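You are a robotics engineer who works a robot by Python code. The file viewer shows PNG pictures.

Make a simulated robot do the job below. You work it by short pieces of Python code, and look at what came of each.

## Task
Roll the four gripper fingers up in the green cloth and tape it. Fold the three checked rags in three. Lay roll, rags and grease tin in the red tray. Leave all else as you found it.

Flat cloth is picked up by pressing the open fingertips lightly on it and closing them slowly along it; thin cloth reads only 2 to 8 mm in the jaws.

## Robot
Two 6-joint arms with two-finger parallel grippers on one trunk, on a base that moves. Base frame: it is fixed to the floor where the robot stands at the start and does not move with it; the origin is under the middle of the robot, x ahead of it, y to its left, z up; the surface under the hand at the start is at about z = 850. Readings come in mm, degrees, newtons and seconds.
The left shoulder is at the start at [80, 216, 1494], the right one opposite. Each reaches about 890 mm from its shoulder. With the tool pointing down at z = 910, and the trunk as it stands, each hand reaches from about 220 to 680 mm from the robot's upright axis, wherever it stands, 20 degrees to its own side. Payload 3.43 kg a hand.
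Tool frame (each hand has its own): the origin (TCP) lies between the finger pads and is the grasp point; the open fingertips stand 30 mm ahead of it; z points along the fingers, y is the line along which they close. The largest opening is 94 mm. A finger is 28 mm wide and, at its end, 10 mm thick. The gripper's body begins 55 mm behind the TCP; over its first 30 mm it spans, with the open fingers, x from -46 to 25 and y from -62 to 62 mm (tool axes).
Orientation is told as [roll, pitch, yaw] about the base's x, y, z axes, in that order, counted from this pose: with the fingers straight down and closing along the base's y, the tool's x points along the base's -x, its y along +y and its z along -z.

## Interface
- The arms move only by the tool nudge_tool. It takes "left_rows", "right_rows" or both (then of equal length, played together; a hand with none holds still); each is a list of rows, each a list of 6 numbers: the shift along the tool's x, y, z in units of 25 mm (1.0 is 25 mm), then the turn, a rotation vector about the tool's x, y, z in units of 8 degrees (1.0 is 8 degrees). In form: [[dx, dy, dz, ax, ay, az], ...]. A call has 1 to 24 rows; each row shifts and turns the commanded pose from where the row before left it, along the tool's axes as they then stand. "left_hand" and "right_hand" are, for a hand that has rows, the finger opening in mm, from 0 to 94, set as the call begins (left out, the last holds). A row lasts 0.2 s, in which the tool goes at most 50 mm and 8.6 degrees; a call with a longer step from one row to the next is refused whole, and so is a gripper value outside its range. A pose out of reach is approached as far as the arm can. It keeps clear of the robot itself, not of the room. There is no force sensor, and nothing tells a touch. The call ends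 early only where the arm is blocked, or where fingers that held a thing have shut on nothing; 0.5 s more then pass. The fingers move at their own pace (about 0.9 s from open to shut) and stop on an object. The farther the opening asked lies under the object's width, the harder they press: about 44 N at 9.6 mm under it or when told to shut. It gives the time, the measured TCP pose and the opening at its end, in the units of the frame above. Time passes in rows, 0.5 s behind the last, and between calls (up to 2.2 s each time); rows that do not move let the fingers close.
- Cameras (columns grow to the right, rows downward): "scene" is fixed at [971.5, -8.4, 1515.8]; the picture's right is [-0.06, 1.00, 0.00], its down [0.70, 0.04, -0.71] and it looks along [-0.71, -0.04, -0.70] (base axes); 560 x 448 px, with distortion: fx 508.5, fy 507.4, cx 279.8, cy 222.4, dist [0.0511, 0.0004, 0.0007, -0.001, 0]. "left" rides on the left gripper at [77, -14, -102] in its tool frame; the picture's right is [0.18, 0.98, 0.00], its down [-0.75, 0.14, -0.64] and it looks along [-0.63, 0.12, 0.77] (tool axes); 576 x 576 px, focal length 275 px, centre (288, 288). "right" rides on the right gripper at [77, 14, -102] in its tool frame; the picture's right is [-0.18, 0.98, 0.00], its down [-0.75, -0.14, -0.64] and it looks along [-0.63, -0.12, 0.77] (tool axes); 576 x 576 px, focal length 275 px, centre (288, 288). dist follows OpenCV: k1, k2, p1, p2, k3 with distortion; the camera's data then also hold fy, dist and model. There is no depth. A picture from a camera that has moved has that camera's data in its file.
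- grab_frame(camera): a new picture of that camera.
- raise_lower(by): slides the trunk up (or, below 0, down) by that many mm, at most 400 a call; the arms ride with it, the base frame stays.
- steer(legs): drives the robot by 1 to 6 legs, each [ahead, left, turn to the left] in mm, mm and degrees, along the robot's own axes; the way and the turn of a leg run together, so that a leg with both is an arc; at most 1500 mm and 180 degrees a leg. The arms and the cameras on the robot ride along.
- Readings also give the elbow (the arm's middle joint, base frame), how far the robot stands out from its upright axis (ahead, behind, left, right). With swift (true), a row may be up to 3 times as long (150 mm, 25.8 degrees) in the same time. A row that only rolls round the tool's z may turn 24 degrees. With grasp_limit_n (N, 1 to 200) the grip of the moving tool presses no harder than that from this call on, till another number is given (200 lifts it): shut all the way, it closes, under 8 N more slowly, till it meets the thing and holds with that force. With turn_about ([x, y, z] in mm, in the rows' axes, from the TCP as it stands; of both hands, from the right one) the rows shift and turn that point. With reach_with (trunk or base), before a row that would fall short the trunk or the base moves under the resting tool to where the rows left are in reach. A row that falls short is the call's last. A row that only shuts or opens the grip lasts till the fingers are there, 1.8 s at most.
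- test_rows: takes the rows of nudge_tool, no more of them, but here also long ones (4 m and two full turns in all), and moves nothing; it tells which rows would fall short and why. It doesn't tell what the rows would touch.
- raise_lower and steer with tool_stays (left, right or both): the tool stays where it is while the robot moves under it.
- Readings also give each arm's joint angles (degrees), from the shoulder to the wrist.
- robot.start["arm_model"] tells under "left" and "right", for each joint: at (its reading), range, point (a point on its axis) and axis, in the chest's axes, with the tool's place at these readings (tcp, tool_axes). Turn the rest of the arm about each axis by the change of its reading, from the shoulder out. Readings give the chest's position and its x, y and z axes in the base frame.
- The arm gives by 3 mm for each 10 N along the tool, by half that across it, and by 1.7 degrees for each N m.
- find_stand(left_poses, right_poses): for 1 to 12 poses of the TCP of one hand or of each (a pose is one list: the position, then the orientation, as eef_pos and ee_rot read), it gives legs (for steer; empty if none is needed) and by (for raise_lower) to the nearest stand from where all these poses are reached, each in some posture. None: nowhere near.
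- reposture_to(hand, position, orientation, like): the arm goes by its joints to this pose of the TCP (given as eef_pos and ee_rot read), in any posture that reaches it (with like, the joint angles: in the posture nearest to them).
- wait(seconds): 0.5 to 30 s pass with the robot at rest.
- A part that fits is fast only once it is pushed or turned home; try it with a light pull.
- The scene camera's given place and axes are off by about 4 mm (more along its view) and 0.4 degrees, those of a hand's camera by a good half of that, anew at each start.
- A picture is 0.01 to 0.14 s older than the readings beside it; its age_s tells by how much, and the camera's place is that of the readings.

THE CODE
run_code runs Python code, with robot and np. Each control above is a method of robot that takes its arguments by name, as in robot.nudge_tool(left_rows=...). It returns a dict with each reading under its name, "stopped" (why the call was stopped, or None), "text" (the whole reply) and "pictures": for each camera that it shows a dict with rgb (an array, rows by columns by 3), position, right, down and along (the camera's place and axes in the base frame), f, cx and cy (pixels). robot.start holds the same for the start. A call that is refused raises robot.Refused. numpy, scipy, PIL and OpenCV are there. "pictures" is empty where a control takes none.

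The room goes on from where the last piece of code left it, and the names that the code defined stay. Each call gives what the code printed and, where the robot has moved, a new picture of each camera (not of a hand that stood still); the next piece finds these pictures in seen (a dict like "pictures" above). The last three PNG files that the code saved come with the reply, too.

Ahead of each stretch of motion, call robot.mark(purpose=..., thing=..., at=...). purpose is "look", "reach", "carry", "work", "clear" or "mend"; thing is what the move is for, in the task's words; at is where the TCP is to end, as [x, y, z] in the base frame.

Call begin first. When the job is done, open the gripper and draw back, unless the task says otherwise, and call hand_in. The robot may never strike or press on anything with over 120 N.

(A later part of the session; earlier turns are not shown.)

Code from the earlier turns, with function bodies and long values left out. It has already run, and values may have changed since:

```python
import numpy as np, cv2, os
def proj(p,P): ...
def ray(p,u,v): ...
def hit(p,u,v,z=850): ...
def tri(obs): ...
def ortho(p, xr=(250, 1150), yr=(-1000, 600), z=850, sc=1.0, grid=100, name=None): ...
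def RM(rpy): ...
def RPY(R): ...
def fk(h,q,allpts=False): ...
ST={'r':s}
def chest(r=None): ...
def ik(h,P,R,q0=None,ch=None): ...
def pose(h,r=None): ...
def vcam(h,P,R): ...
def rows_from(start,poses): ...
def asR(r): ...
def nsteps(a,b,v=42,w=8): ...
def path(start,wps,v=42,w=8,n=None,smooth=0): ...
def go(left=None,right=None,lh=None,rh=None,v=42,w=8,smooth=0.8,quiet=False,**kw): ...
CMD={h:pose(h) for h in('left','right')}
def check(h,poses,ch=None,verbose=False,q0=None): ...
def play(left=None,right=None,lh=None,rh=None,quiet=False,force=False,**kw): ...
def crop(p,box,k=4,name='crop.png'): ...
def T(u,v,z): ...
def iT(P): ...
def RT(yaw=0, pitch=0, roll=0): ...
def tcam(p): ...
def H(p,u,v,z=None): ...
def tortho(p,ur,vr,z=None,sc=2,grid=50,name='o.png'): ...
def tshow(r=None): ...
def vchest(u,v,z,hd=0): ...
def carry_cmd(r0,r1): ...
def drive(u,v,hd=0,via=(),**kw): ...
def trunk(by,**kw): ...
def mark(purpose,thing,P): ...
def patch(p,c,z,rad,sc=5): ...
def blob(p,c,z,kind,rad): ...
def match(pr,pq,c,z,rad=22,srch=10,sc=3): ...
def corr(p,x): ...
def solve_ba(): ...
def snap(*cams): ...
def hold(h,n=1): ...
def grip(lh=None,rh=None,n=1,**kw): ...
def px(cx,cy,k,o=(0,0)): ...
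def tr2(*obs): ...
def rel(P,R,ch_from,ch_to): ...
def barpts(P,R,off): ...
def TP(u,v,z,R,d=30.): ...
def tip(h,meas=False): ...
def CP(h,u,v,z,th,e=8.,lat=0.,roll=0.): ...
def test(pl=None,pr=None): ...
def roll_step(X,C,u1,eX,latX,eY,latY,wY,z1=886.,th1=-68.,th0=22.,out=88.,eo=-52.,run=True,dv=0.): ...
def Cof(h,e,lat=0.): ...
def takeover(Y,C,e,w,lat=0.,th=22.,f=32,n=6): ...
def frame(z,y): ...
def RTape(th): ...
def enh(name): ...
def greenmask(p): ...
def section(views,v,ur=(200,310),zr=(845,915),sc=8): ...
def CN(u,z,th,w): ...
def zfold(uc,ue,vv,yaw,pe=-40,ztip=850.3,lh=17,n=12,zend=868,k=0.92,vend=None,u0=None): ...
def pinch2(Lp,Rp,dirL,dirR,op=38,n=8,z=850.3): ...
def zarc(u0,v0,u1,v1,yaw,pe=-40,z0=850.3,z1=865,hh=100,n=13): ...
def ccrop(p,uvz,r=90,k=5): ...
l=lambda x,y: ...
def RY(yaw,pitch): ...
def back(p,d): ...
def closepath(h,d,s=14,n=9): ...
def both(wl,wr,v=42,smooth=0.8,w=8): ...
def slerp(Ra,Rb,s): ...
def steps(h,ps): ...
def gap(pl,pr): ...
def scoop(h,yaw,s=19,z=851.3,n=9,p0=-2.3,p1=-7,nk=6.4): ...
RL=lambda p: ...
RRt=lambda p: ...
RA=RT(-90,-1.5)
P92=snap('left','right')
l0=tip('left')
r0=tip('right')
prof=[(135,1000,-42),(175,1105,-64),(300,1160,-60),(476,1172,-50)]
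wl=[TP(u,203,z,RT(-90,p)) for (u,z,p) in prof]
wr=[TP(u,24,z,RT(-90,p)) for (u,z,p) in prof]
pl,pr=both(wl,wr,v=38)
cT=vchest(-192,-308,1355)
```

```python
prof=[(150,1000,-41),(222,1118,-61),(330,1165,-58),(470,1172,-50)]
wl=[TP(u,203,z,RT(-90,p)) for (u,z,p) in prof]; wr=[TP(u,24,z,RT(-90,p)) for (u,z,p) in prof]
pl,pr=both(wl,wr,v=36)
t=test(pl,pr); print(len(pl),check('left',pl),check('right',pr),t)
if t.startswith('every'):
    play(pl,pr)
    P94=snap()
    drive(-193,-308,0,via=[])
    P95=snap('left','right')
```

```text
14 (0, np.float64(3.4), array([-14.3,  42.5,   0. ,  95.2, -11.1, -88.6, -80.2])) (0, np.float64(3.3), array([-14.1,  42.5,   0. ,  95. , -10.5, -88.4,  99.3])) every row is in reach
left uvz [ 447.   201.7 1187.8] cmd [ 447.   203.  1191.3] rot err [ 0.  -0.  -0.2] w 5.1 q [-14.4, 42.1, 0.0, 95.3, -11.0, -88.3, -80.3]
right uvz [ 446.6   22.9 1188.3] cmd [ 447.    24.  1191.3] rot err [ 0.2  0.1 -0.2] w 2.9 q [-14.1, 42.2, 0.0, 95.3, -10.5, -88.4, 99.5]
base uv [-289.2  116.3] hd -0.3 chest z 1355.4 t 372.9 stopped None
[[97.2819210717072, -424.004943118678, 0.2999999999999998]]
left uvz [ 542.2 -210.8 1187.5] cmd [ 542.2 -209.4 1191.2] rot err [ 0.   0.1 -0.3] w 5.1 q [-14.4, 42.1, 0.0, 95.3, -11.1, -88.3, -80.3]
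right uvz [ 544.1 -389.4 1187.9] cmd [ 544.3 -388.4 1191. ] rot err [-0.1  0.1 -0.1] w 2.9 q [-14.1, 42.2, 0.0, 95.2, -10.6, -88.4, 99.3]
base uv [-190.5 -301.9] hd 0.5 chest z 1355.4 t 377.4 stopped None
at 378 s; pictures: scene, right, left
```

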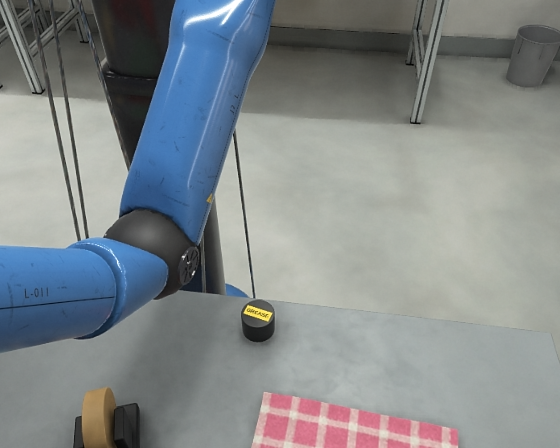

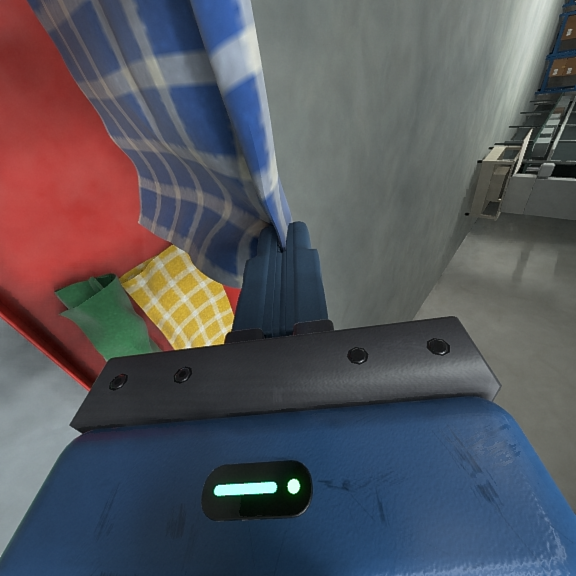

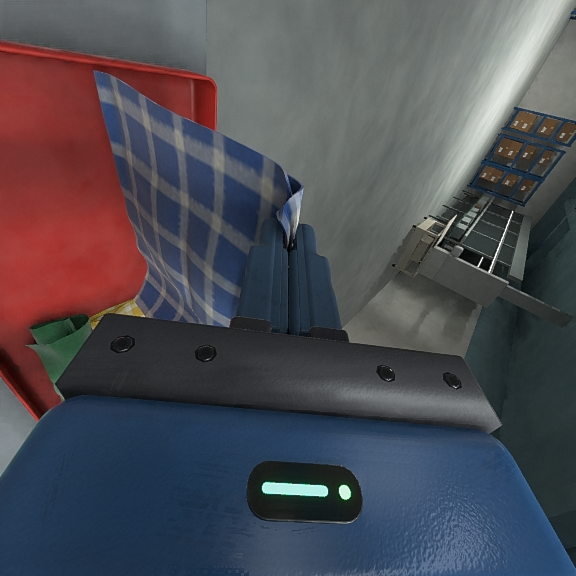

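```python
print(tr2((P95['left'],(135,303)),(P95['right'],(139,223))))
for z in(925,940,955): print(z,H(P95['left'],93,69,z).round(),H(P95['left'],148,265,z).round(),H(P95['right'],139,223,z).round())
print('rim',H(P95['left'],20,45,900).round(),H(P95['left'],150,66,900).round(),H(P95['left'],214,82,900).round())
c=chest(); c=(c[0]+[0,0,-50],c[1])
for u,z,p in[(715,968,-52),(720,968,-55),(612,868,-30)]:
    print(u,z,p,ik('left',*TP(u,-222,z,RT(-90,p)),ch=c,q0=[-10,50,0,50,0,-50,-80]),ik('right',*TP(u,-401,z,RT(-90,p)),ch=c,q0=[-10,50,0,50,0,-50,100]))
```

```text
(array([ 562.9, -411. ,  957.8]), array([0.6, 0.6]))
925 [ 582. -169.  925.] [ 602. -385.  925.] [ 573. -422.  925.]
940 [ 576. -167.  940.] [ 595. -374.  940.] [ 569. -417.  940.]
955 [ 570. -166.  955.] [ 588. -362.  955.] [ 564. -412.  955.]
rim [ 542. -162.  900.] [ 648. -163.  900.] [ 730. -170.  900.]
715 968 -52 (array([-12.2,  66.9,   0. ,  14.3, -18.1, -31.1, -67. ]), 0.0) (array([-10.1,  60.7,   0. ,  27.3, -13.7, -37.3, 107.4]), 0.0)
720 968 -55 (array([-12.2,  66.9,   0. ,  12.5, -21.9, -26.6, -63.4]), 0.6) (array([-10.1,  60.3,   0. ,  26.4, -15.9, -33.2, 109.4]), 0.0)
612 868 -30 (array([-12.8,  50.6,   0. ,  40.2,  -7. , -61.5, -75.8]), 0.0) (array([-10.7,  48.7,   0. ,  43.9,  -6.2, -63.2, 102.4]), 0.0)
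at 378 s; pictures: none, as the robot has not moved
```

```python
def armclear(h,ps,ch=None,box=((205,345),(-258,-152),958)):
    ch=ch or chest(); q=None; m=999
    S=ch[0]+ch[1]@np.array([80,216 if h=='left' else -216,20.])
    for P,R in ps:
        q,e=ik(h,P,R,q,ch); a=np.radians(q[1]+6); W=P-205*R[:,2]
        d=(W-S)[:2]; d/=np.linalg.norm(d); E=S+388*np.array([d[0]*np.sin(a),d[1]*np.sin(a),-np.cos(a)])
        for X in list(np.linspace(E,W,8))+list(np.linspace(W,P-70*R[:,2],4)):
            x=iT(X); dd=np.array([max(box[0][0]-x[0],0,x[0]-box[0][1]),max(box[1][0]-x[1],0,x[1]-box[1][1]),max(x[2]-box[2],0)])
            m=min(m,np.linalg.norm(dd))
    return round(m),iT(E).round()
print(armclear('left',[CMD['left']]),iT(ST['r']['left_elbow']).round())
c=chest(); c=(c[0]+[0,0,-55],c[1])
prof=[(577,1085,-50),(584,1060,-50),(650,1002,-50),(712,953,-51)]
wl=[TP(u,-224,z,RT(-90,p)) for (u,z,p) in prof]; wr=[TP(u,-403,z,RT(-90,p)) for (u,z,p) in prof]
print(check('left',wl,c),check('right',wr,c),armclear('left',wl+[TP(612,-224,868,RT(-90,-38)),TP(560,-224,960,RT(-90,-34))],c))
```

```text
(164, array([ 169., -158., 1118.])) [ 149. -152. 1111.]
(1.7, np.float64(10.5), array([-12.3,  67.2,   0. ,  12.5, -18.3, -30.4, -66.4])) (0, np.float64(23.7), array([ -9.9,  60.9,   0. ,  25.7, -13.5, -36.8, 107.3])) (104, array([ 262., -182., 1277.]))
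at 378 s; pictures: none, as the robot has not moved
```

```python
pl,pr=both([TP(575,-224,1172,RT(-90,-50))],[TP(575,-403,1172,RT(-90,-50))],v=20)
play(pl,pr,quiet=True)
trunk(-75)
prof=[(579,1075,-50),(587,1056,-50),(650,1002,-50),(709,953,-51)]
wl=[TP(u,-224,z,RT(-90,p)) for (u,z,p) in prof]; wr=[TP(u,-403,z,RT(-90,p)) for (u,z,p) in prof]
pl,pr=both(wl,wr,v=26,smooth=0.6)
t=test(pl,pr); print(len(pl),check('left',pl),check('right',pr),armclear('left',pl),t)
if t.startswith('every'):
    play(pl,pr)
    P96=snap('left','right')
    tortho(P96['left'],(480,780),(-500,-120),z=856,sc=2.6,grid=20,name='o1.png')
    tortho(P96['right'],(480,780),(-500,-120),z=856,sc=2.6,grid=20,name='o2.png')
```

```text
left uvz [ 550.9 -223.5 1114.3] cmd [ 551.9 -223.9 1116.6] rot err [ 0.   0.1 -0.1] w 5.1 q [-15.5, 43.7, 0.0, 92.2, -11.5, -87.0, -79.6]
right uvz [ 551.8 -402.2 1114.1] cmd [ 551.9 -402.8 1116.6] rot err [0.  0.1 0.1] w 2.9 q [-12.5, 42.8, 0.0, 94.0, -9.7, -87.7, 98.7]
base uv [-190.5 -301.7] hd 0.5 chest z 1280.6 t 382.4 stopped None
8 (0, np.float64(25.5), array([-12.5,  61.8,   0. ,  27.5, -14.8, -39.9, -70.8])) (0, np.float64(30.9), array([ -9.8,  58.2,   0. ,  34.8, -11.6, -43. , 105. ])) (92, array([ 239., -162., 1154.])) every row is in reach
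left uvz [ 684.9 -224.6  968.6] cmd [ 685.7 -224.   971.9] rot err [ 0.   0.1 -0.5] w 5.1 q [-12.5, 61.3, 0.0, 27.9, -14.1, -39.8, -71.6]
right uvz [ 685.2 -403.1  968.2] cmd [ 685.7 -403.   971.9] rot err [0.1 0.3 0. ] w 2.9 q [-9.8, 58.2, 0.0, 34.3, -11.4, -42.9, 105.0]
base uv [-190.5 -301.7] hd 0.5 chest z 1280.6 t 385.9 stopped None
at 386 s; pictures: scene, right, left, o1.png, o2.png
```

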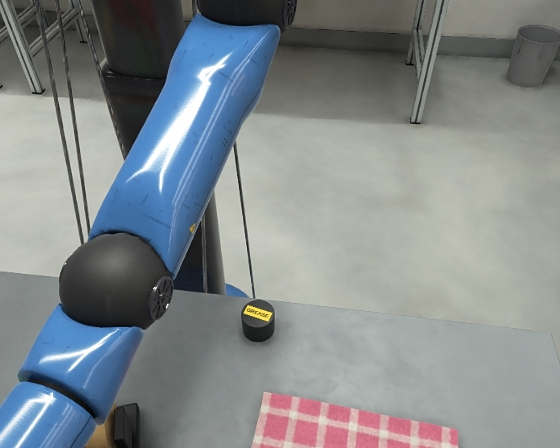

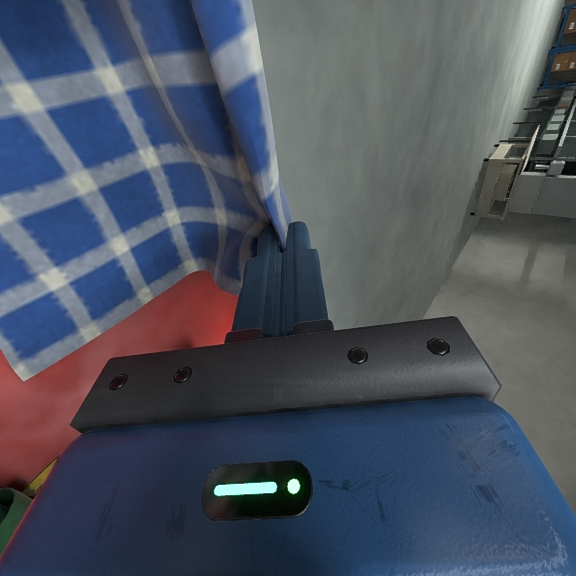

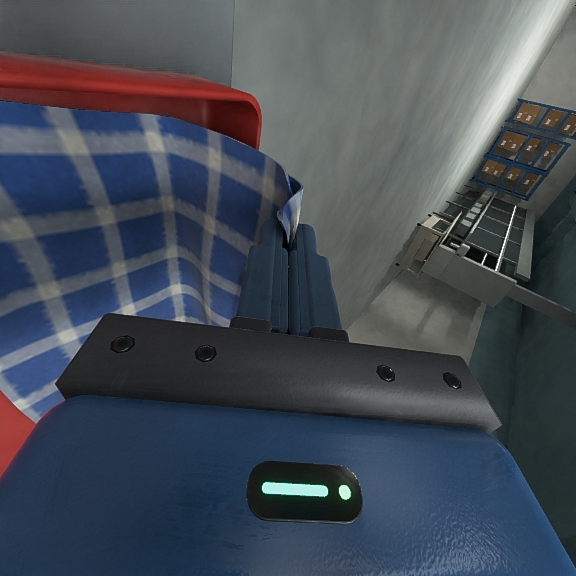

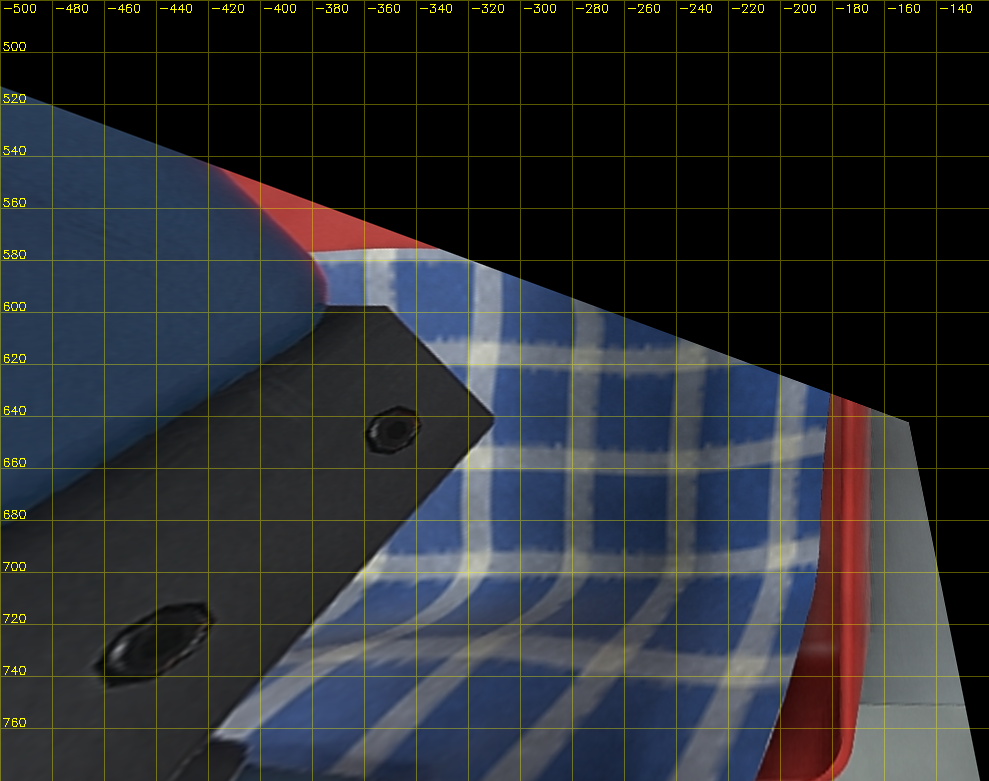

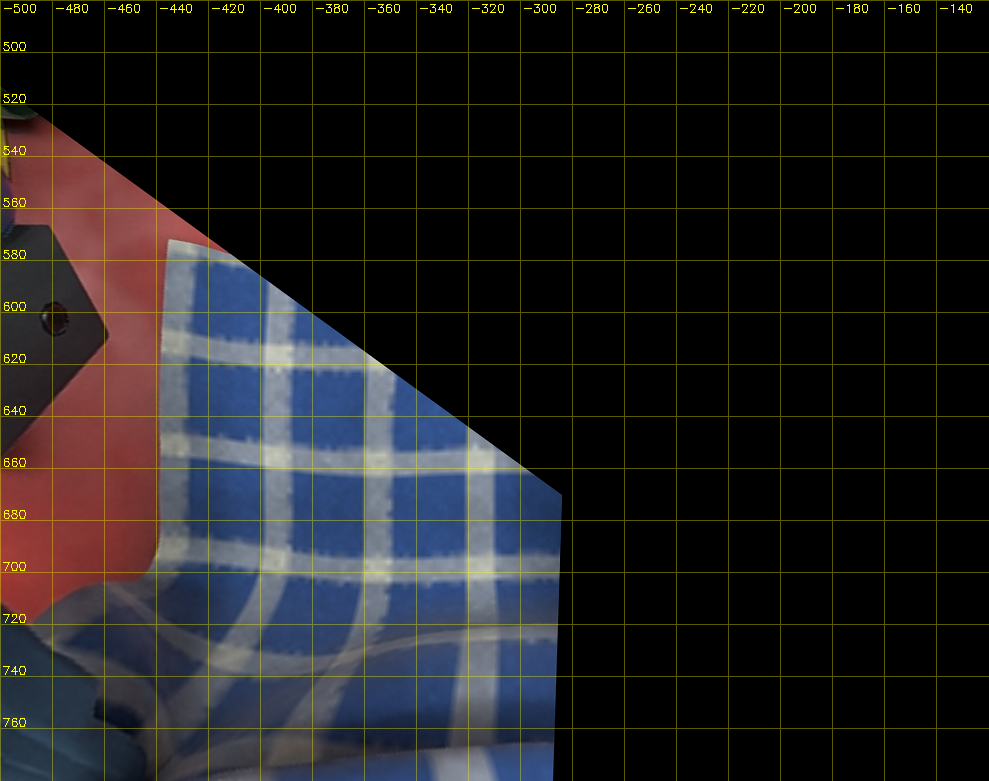

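```python
prof=[(688,944,-47),(655,929,-43),(628,901,-39),(616,880,-38),(612,871,-38)]
wl=[TP(u,-223,z,RT(-90,p)) for (u,z,p) in prof]; wr=[TP(u,-401,z,RT(-90,p)) for (u,z,p) in prof]
pl,pr=both(wl,wr,v=22,smooth=0.6)
print(len(pl),check('left',pl),check('right',pr),armclear('left',pl),test(pl,pr))
play(pl,pr)
P97=snap('left','right')
crop(P97['left'],(130,60,450,380),3,'a.png'); crop(P97['right'],(130,0,450,320),3,'b.png')
```

```text
6 (0, np.float64(35.7), array([-13.6,  43.6,   0. ,  55.3,  -9.2, -61.9, -75.1])) (0, np.float64(40.4), array([-11. ,  42. ,   0. ,  58.3,  -7.8, -63. , 102.6])) (92, array([ 175., -154., 1049.])) every row is in reach
left uvz [ 592.8 -223.2  891.2] cmd [ 593.5 -223.   894.6] rot err [-0.2 -0.2 -0.3] w 4.9 q [-13.6, 43.1, 0.0, 55.5, -8.9, -61.4, -75.4]
right uvz [ 592.5 -400.9  891.5] cmd [ 593.5 -401.   894.6] rot err [-0.2  0.1  0.1] w 2.9 q [-11.1, 41.7, 0.0, 58.3, -8.0, -62.9, 102.6]
base uv [-190.5 -301.7] hd 0.5 chest z 1280.6 t 387.7 stopped None
at 388 s; pictures: scene, right, left, a.png, b.png
```

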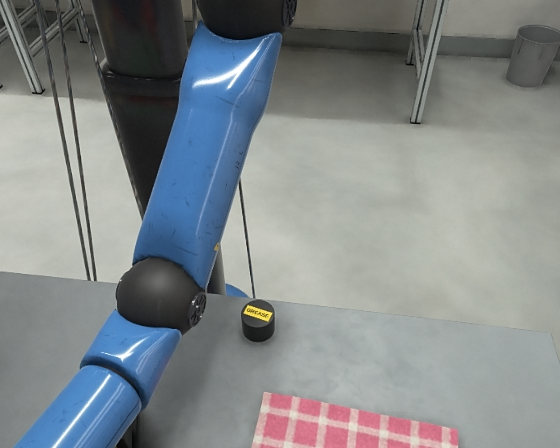

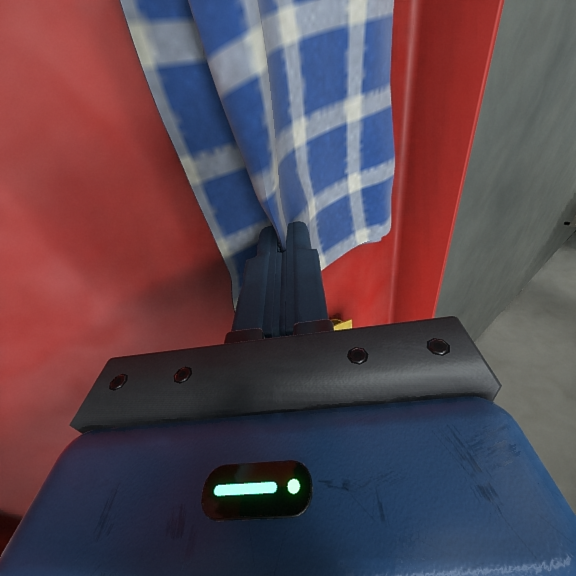

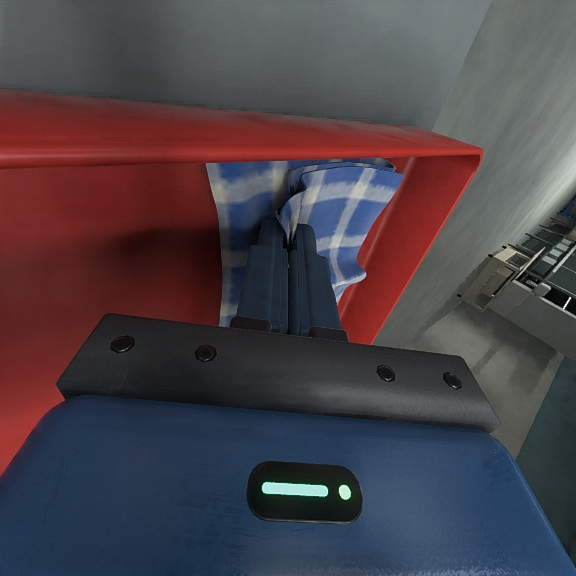

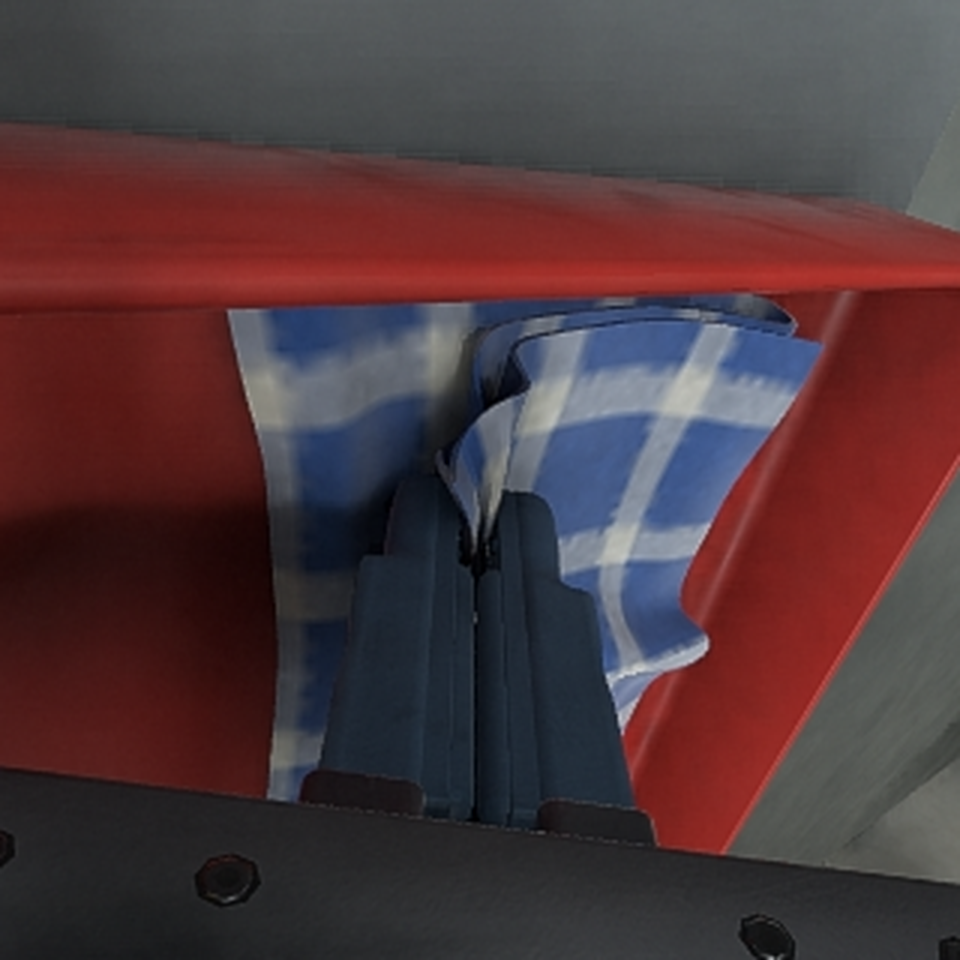

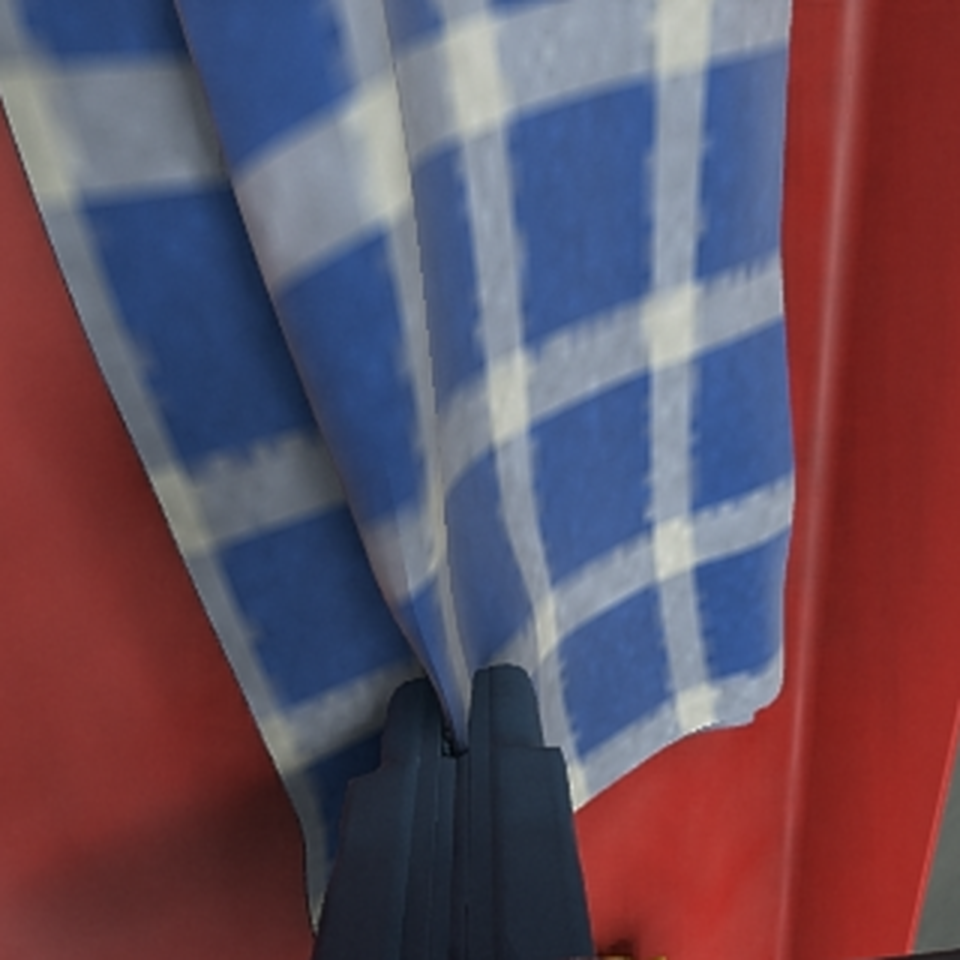

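```python
a=TP(609,-222,871,RT(-90,-38)); b=TP(609,-403,871,RT(-90,-38))
play([a],[b],quiet=True)
pl=[a,back(a,1),back(a,6),back(a,18),back(a,36)]; pr=[b,back(b,1),back(b,6),back(b,18),back(b,36)]
wl=[TP(575,-221,940,RT(-90,-35)),TP(560,-214,965,RT(-92,-30))]; wr=[TP(575,-401,940,RT(-90,-35)),TP(560,-394,965,RT(-92,-30))]
n=max(len(path(pl[-1],wl,42)),len(path(pr[-1],wr,42)))
pl+=path(pl[-1],wl,42,n=n,smooth=0.8); pr+=path(pr[-1],wr,42,n=n,smooth=0.8)
print(len(pl),check('left',pl),check('right',pr),armclear('left',pl),test(pl,pr))
mark('clear','blue checked rag',pl[-1][0]+[0,0,85])
play(pl,pr,lh=22,rh=20)
trunk(85)
P98=snap('left','right')
tortho(P98['left'],(400,760),(-520,-130),z=860,sc=2.5,grid=20,name='o1.png')
tortho(P98['right'],(400,760),(-600,-210),z=860,sc=2.5,grid=20,name='o2.png')
```

```text
7 (0, np.float64(24.6), array([-13.3,  43.4,   0. ,  76.3,  -6.4, -90.4, -80.8])) (0, np.float64(24.1), array([-12.2,  42.8,   0. ,  77.5,  -6.3, -90.9, 102.9])) (78, array([ 174., -152., 1048.])) every row is in reach
left uvz [ 543.4 -213.8  988.1] cmd [ 545. -214.  991.] rot err [-0.3 -0.1 -0.1] w 22.0 q [-13.3, 42.8, 0.0, 76.9, -6.1, -90.2, -80.7]
right uvz [ 543.2 -393.6  987.6] cmd [ 545. -394.  991.] rot err [-0.1  0.2 -0.2] w 19.8 q [-12.3, 42.4, 0.0, 77.8, -6.4, -90.9, 103.1]
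base uv [-190.6 -301.6] hd 0.5 chest z 1280.5 t 390.6 stopped None
left uvz [ 543.8 -213.3 1071.7] cmd [ 545.1 -214.2 1076.3] rot err [-0.3  0.   0. ] w 22.0 q [-13.2, 42.8, 0.0, 76.7, -6.2, -90.1, -80.7]
right uvz [ 544.  -393.8 1071.6] cmd [ 545.1 -394.2 1076.3] rot err [-0.1  0.2 -0.2] w 19.8 q [-12.3, 42.4, 0.0, 77.5, -6.4, -90.7, 103.1]
base uv [-190.6 -301.7] hd 0.5 chest z 1366.0 t 392.2 stopped None
at 392 s; pictures: scene, right, left, o1.png, o2.png
```

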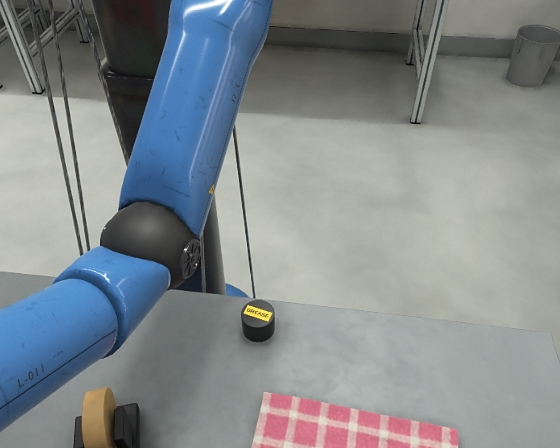

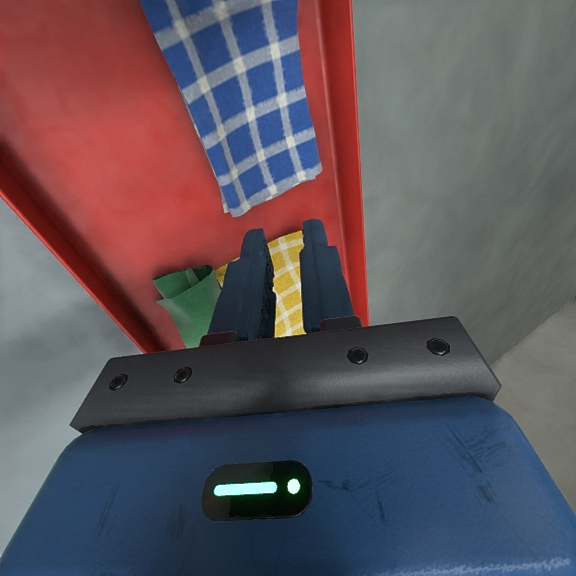

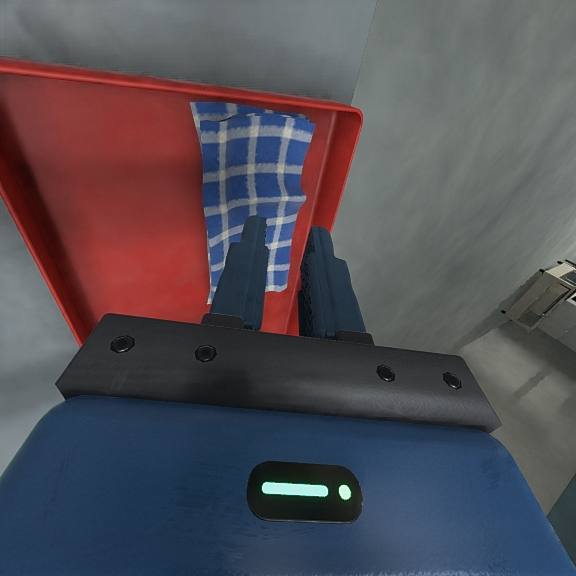

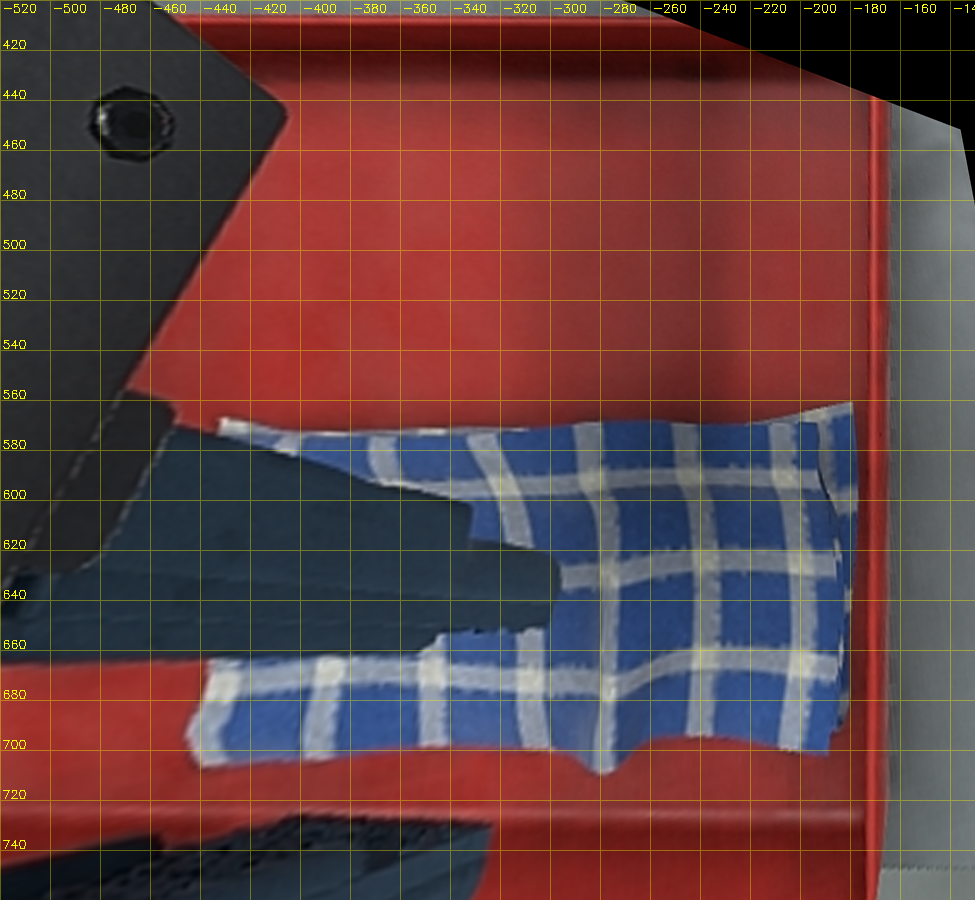

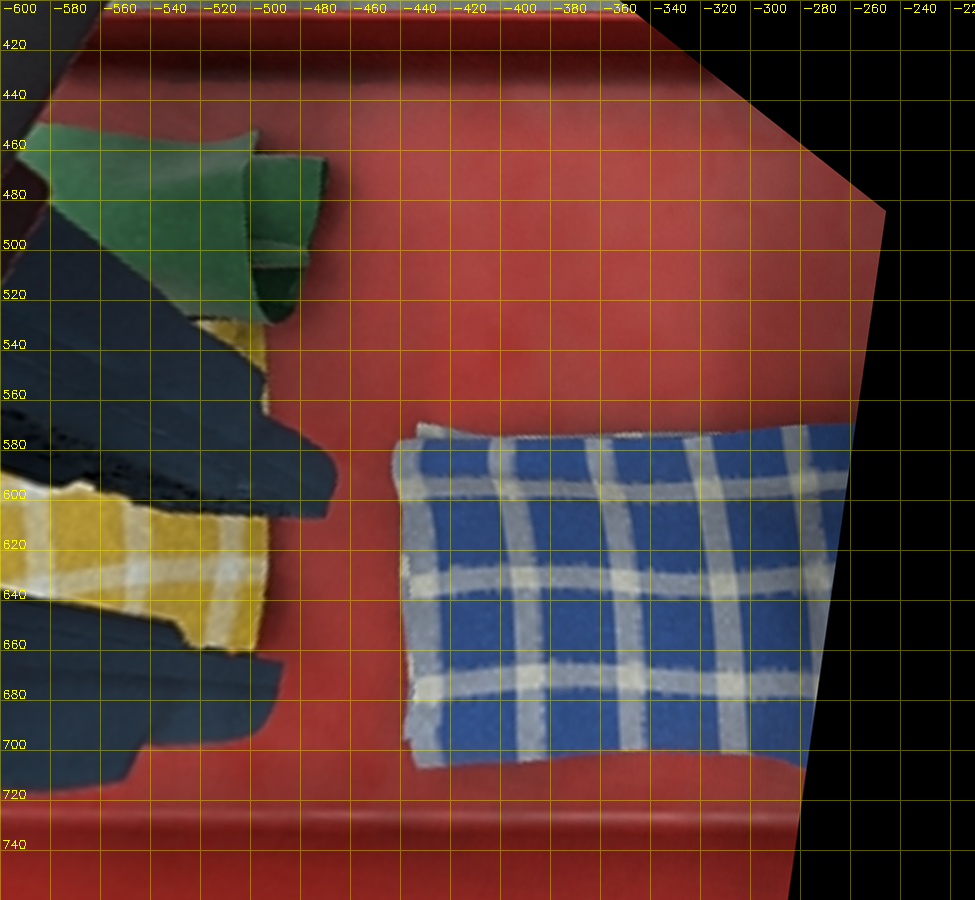

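```python
mark('reach','pink checked rag',TP(198,181,852,RT(-94))[0])
drive(-232,91,0)
wl=[TP(330,181,985,RT(-93,-28)),TP(208,181,925,RT(-93,-18))]; wr=[TP(320,2,985,RT(-94,-28)),TP(195,2,925,RT(-94,-18))]
pl,pr=both(wl,wr,v=46)
t=test(pl,pr); print(len(pl),check('left',pl),check('right',pr),t)
if t.startswith('every'):
    play(pl,pr,lh=41,rh=41)
    P99=snap()
    tortho(P99['left'],(120,340),(-80,260),z=856,sc=3,grid=20,name='o1.png')
    tortho(P99['right'],(120,340),(-80,260),z=856,sc=3,grid=20,name='o2.png')
```

```text
[[-39.671542743020375, 392.89107985431673, -0.5000000000000004]]
left uvz [ 504.   170.3 1072.5] cmd [ 504.9  169.8 1076.3] rot err [-0.  -0.  -0.5] w 22.0 q [-13.2, 42.9, 0.0, 76.6, -6.1, -90.1, -81.2]
right uvz [ 502.6   -9.7 1072.7] cmd [ 503.4  -10.2 1076.5] rot err [-0.   0.1 -0.2] w 19.8 q [-12.3, 42.5, 0.0, 77.5, -6.4, -90.7, 103.1]
base uv [-232.5   81.5] hd -0.2 chest z 1366.0 t 395.4 stopped None
8 (0, np.float64(8.0), array([ -23. ,   -1.5,    0. ,  125.2,   -7.3, -107. ,  -73.1])) (0, np.float64(7.7), array([ -25.3,   -2.7,    0. ,  126.5,   -7.9, -107.3,  115.8])) every row is in reach
left uvz [197.5 183.6 949.9] cmd [198.7 181.  953.5] rot err [-0.2 -0.3 -0.5] w 41.0 q [-22.3, -2.4, 0.0, 125.5, -6.9, -105.9, -73.9]
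right uvz [184.4   1.8 950.3] cmd [185.7   2.  953.5] rot err [ 0.2 -0.1 -0.2] w 40.8 q [-25.6, -3.1, 0.0, 126.4, -7.9, -106.7, 116.3]
base uv [-232.6   81.3] hd -0.2 chest z 1366.0 t 398.1 stopped None
at 398 s; pictures: scene, right, left, o1.png, o2.png
```

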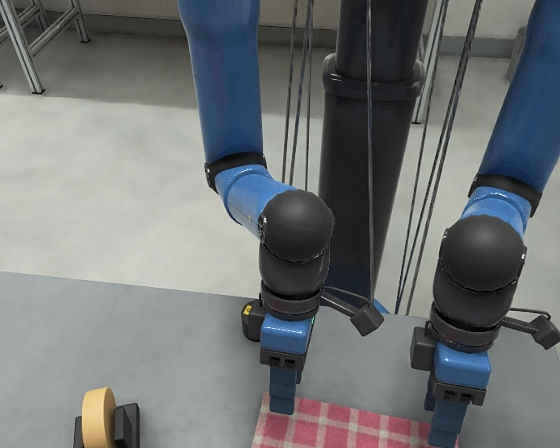

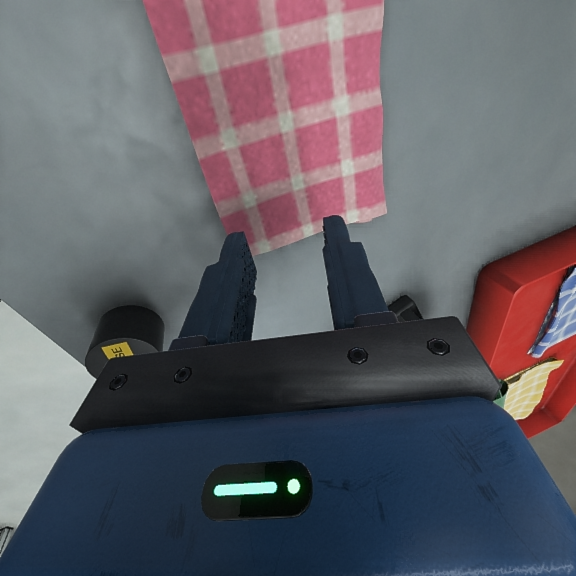

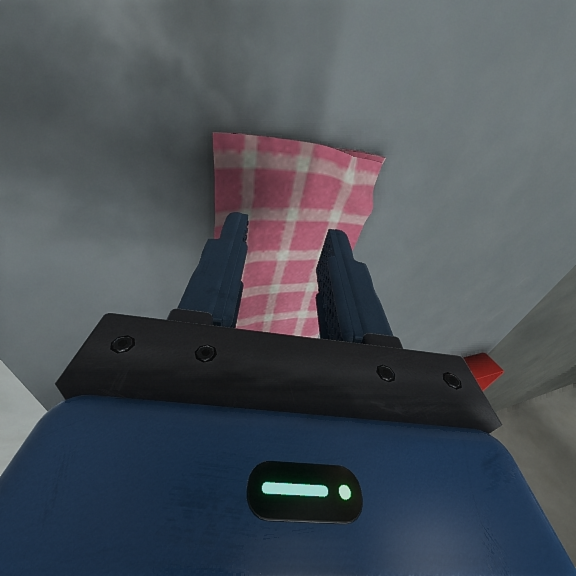

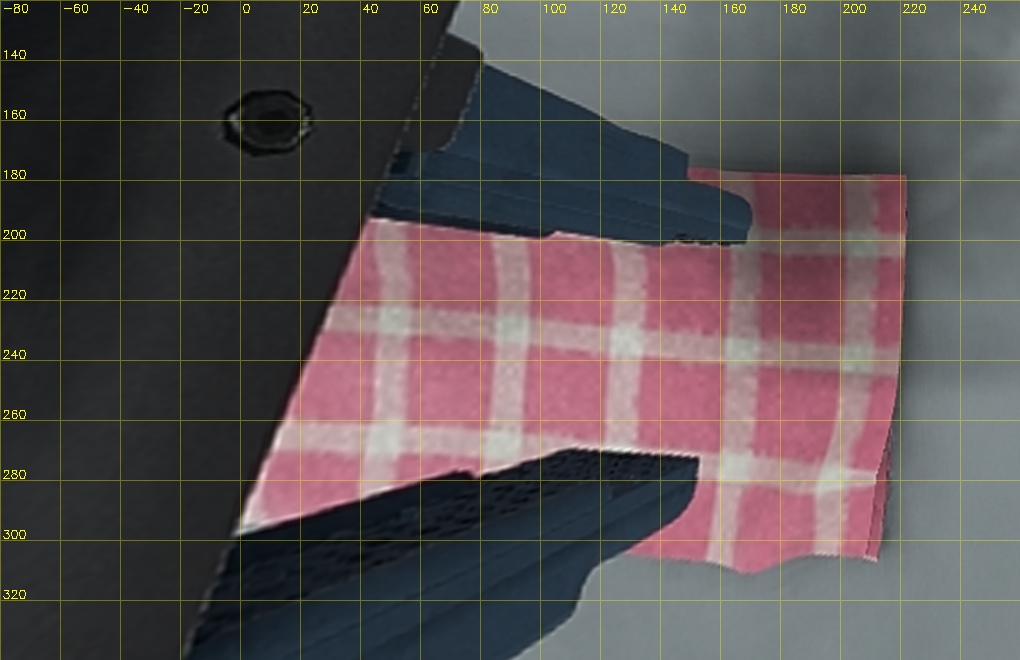

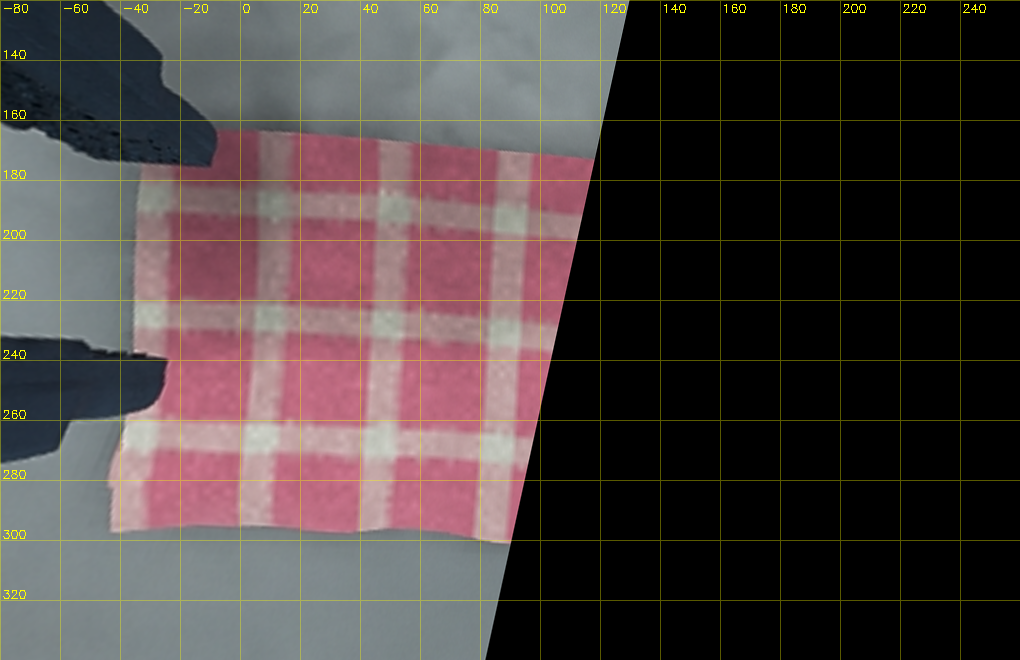

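```python
wl=[TP(200,181,885,RT(-93,-9)),(*TP(197.5,181,862,RT(-93,-3)),16),(*TP(197.5,181,853,RT(-93,-1.5)),5)]
wr=[TP(186,4,885,RT(-94,-9)),(*TP(183,4,862,RT(-94,-3)),16),(*TP(183,4,853,RT(-94,-1.5)),5)]
pl,pr=both(wl,wr,smooth=0.4)
print(gap(pl,pr),check('left',pl),check('right',pr),test(pl,pr))
play(pl,pr)
print(tip('left',True),tip('right',True))
pl=scoop('left',-93,z=852.6,p0=-1.5,p1=-2); pr=scoop('right',-94,z=852.6,p0=-1.5,p1=-2)
play(pl,pr,lh=0,rh=0,grasp_limit_n=20)
P100=snap('left','right')
crop(P100['left'],(170,90,410,330),4,'a.png'); crop(P100['right'],(170,90,410,330),4,'b.png')
```

```text
[107, 106, 106, 106, 106] (0, np.float64(4.5), array([ -19.3,    2.8,    0. ,  108.7,   -0.5, -110.1,  -73.8])) (0, np.float64(4.2), array([ -22.1,    1.6,    0. ,  110.1,   -0.6, -110.3,  115.8])) every row is in reach
left uvz [194.8 183.3 882.2] cmd [196.7 181.  883. ] rot err [ 0.2 -0.2 -0.5] w 41.0 q [-19.1, 2.5, 0.0, 108.9, -0.8, -109.8, -74.4]
right uvz [180.8   4.2 882.2] cmd [182.2   4.  883. ] rot err [-0.1 -0.2 -0.2] w 41.0 q [-22.3, 1.4, 0.0, 110.1, -0.8, -110.1, 116.1]
base uv [-232.5   81.3] hd -0.2 chest z 1366.3 t 399.5 stopped None
[195.7105479  183.38840988 852.21361525] [181.69949887   4.11886372 852.2132042 ]
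left uvz [213.2 181.7 882.4] cmd [215.4 180.  882.6] rot err [-0.2 -0.4 -0.4] w 4.9 q [-18.4, 4.8, 0.0, 106.1, -0.7, -108.7, -75.1]
right uvz [199.8   3.2 882.6] cmd [200.9   2.7 882.6] rot err [ 0.  -0.2 -0.1] w 10.7 q [-21.1, 3.8, 0.0, 107.4, -0.8, -109.2, 114.8]
base uv [-232.4   81.3] hd -0.2 chest z 1366.0 t 401.6 stopped None
at 402 s; pictures: scene, right, left, a.png, b.png
```

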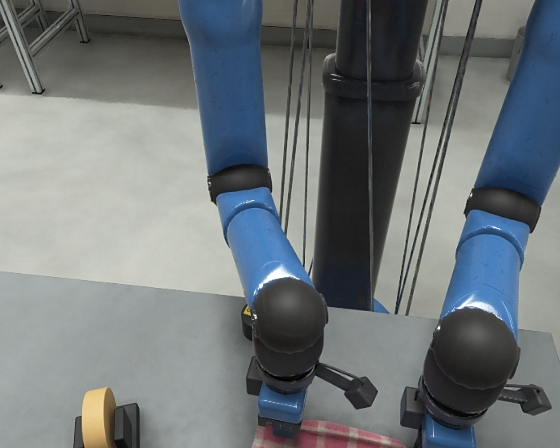

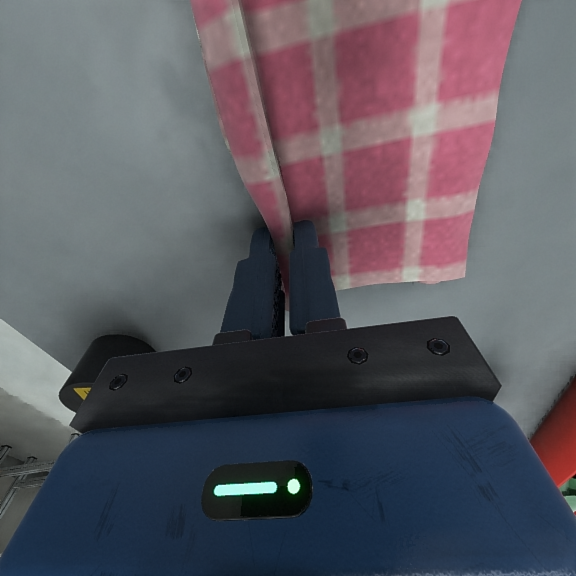

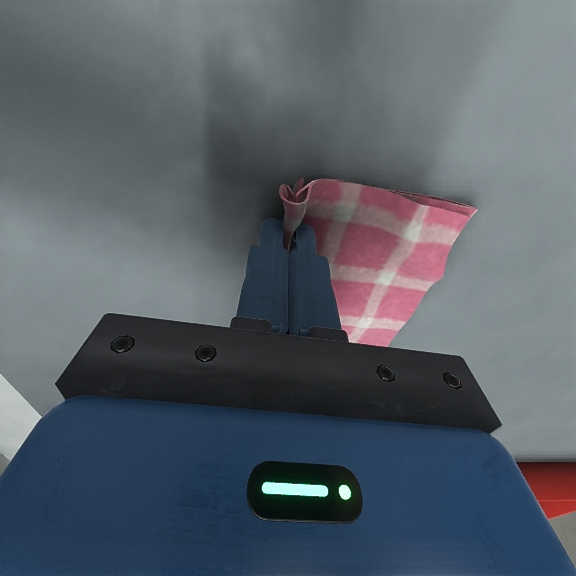

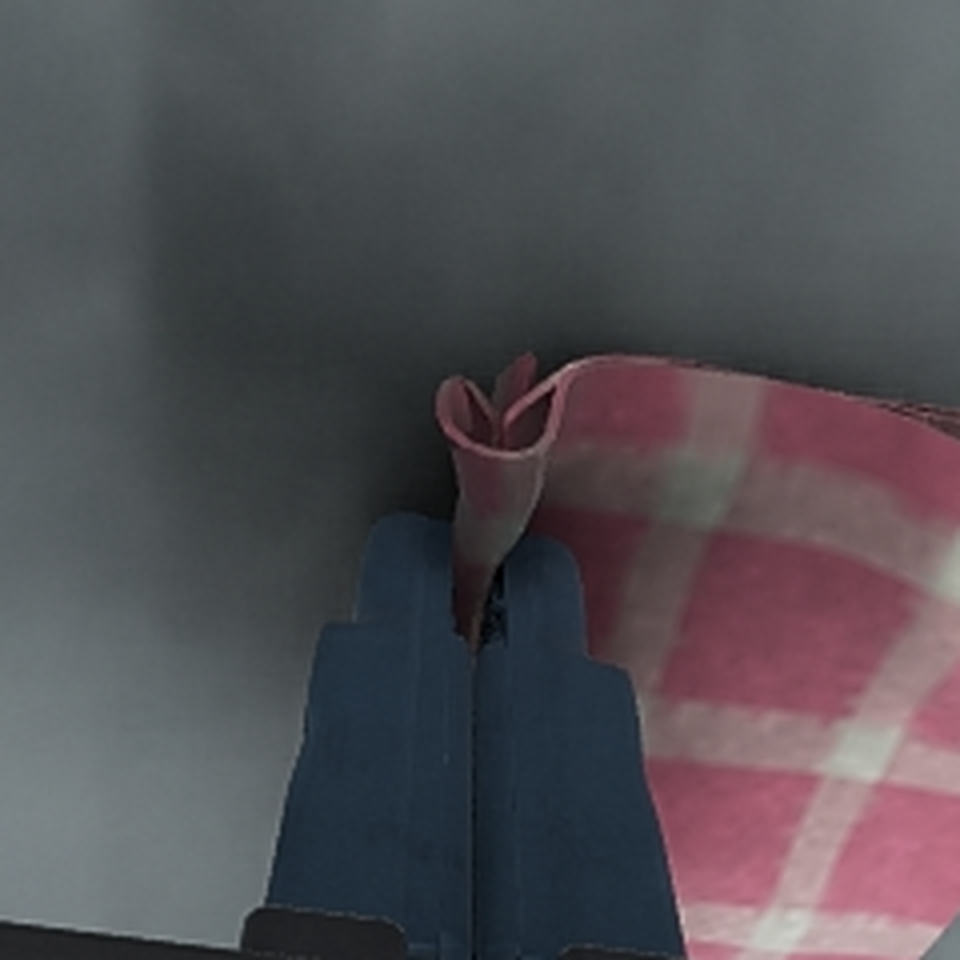

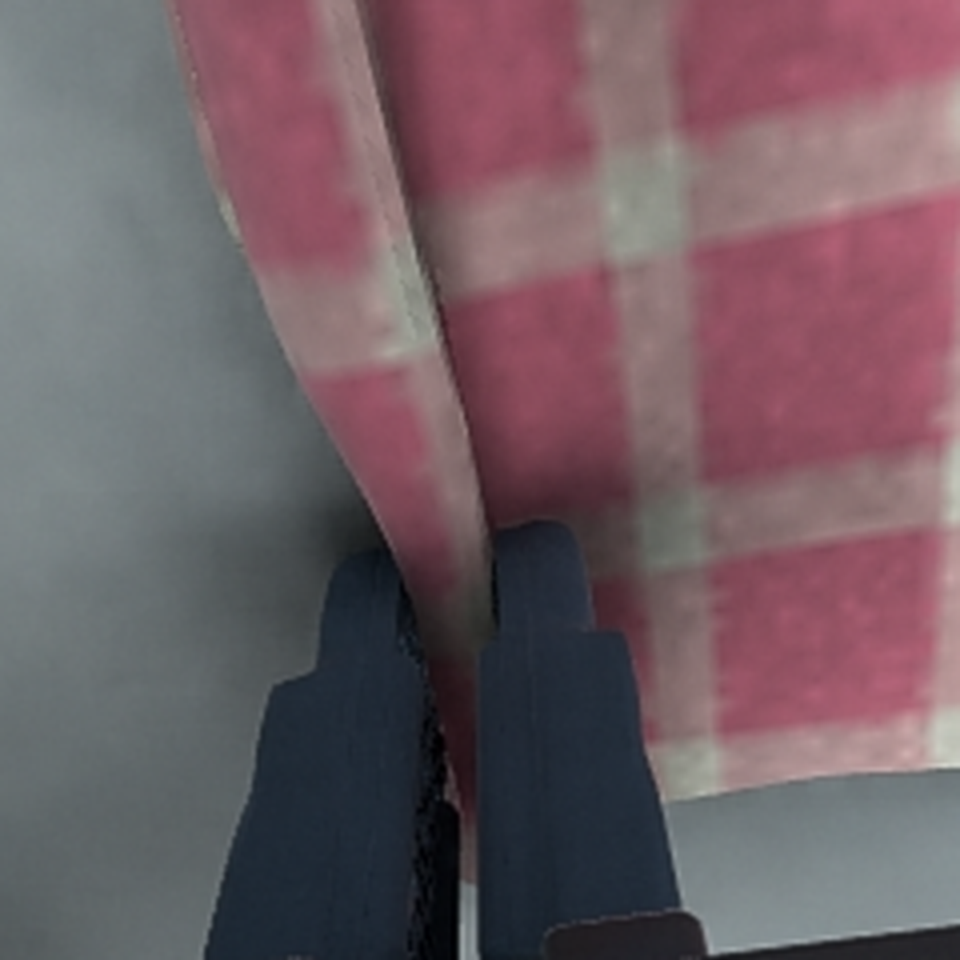

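```python
l0=tip('left'); r0=tip('right')
wl=[(*TP(l0[0]+2,l0[1],863,RT(-93,-6)),8),(*TP(l0[0]+16,l0[1],908,RT(-93,-17)),16)]
wr=[(*TP(r0[0]+2,r0[1],863,RT(-94,-6)),8),(*TP(r0[0]+16,r0[1],908,RT(-94,-17)),16)]
pl,pr=both(wl,wr,smooth=0.4)
print(check('left',pl),check('right',pr),test(pl,pr))
mark('carry','pink checked rag',TP(465,-220,868,RT(-90,-18))[0])
play(pl,pr)
P101=snap('left','right')
crop(P101['left'],(130,60,450,380),3,'a.png'); crop(P101['right'],(130,0,450,320),3,'b.png')
```

```text
(0, np.float64(7.1), array([ -20.9,    1.5,    0. ,  118.7,   -6.2, -104.2,  -74.3])) (0, np.float64(6.8), array([-2.360e+01,  1.000e-01,  0.000e+00,  1.202e+02, -6.900e+00,
       -1.046e+02,  1.148e+02])) every row is in reach
left uvz [222.1 182.  933.1] cmd [223.7 180.  936.7] rot err [-0.2  0.2 -0.4] w 4.8 q [-20.6, 0.8, 0.0, 118.9, -5.7, -103.7, -74.8]
right uvz [207.9   3.  933. ] cmd [209.2   2.7 936.7] rot err [-0.1  0.1 -0.1] w 10.7 q [-23.9, -0.4, 0.0, 120.2, -7.1, -104.1, 115.1]
base uv [-232.5   81.3] hd -0.2 chest z 1366.0 t 403.4 stopped None
at 403 s; pictures: scene, right, left, a.png, b.png
```

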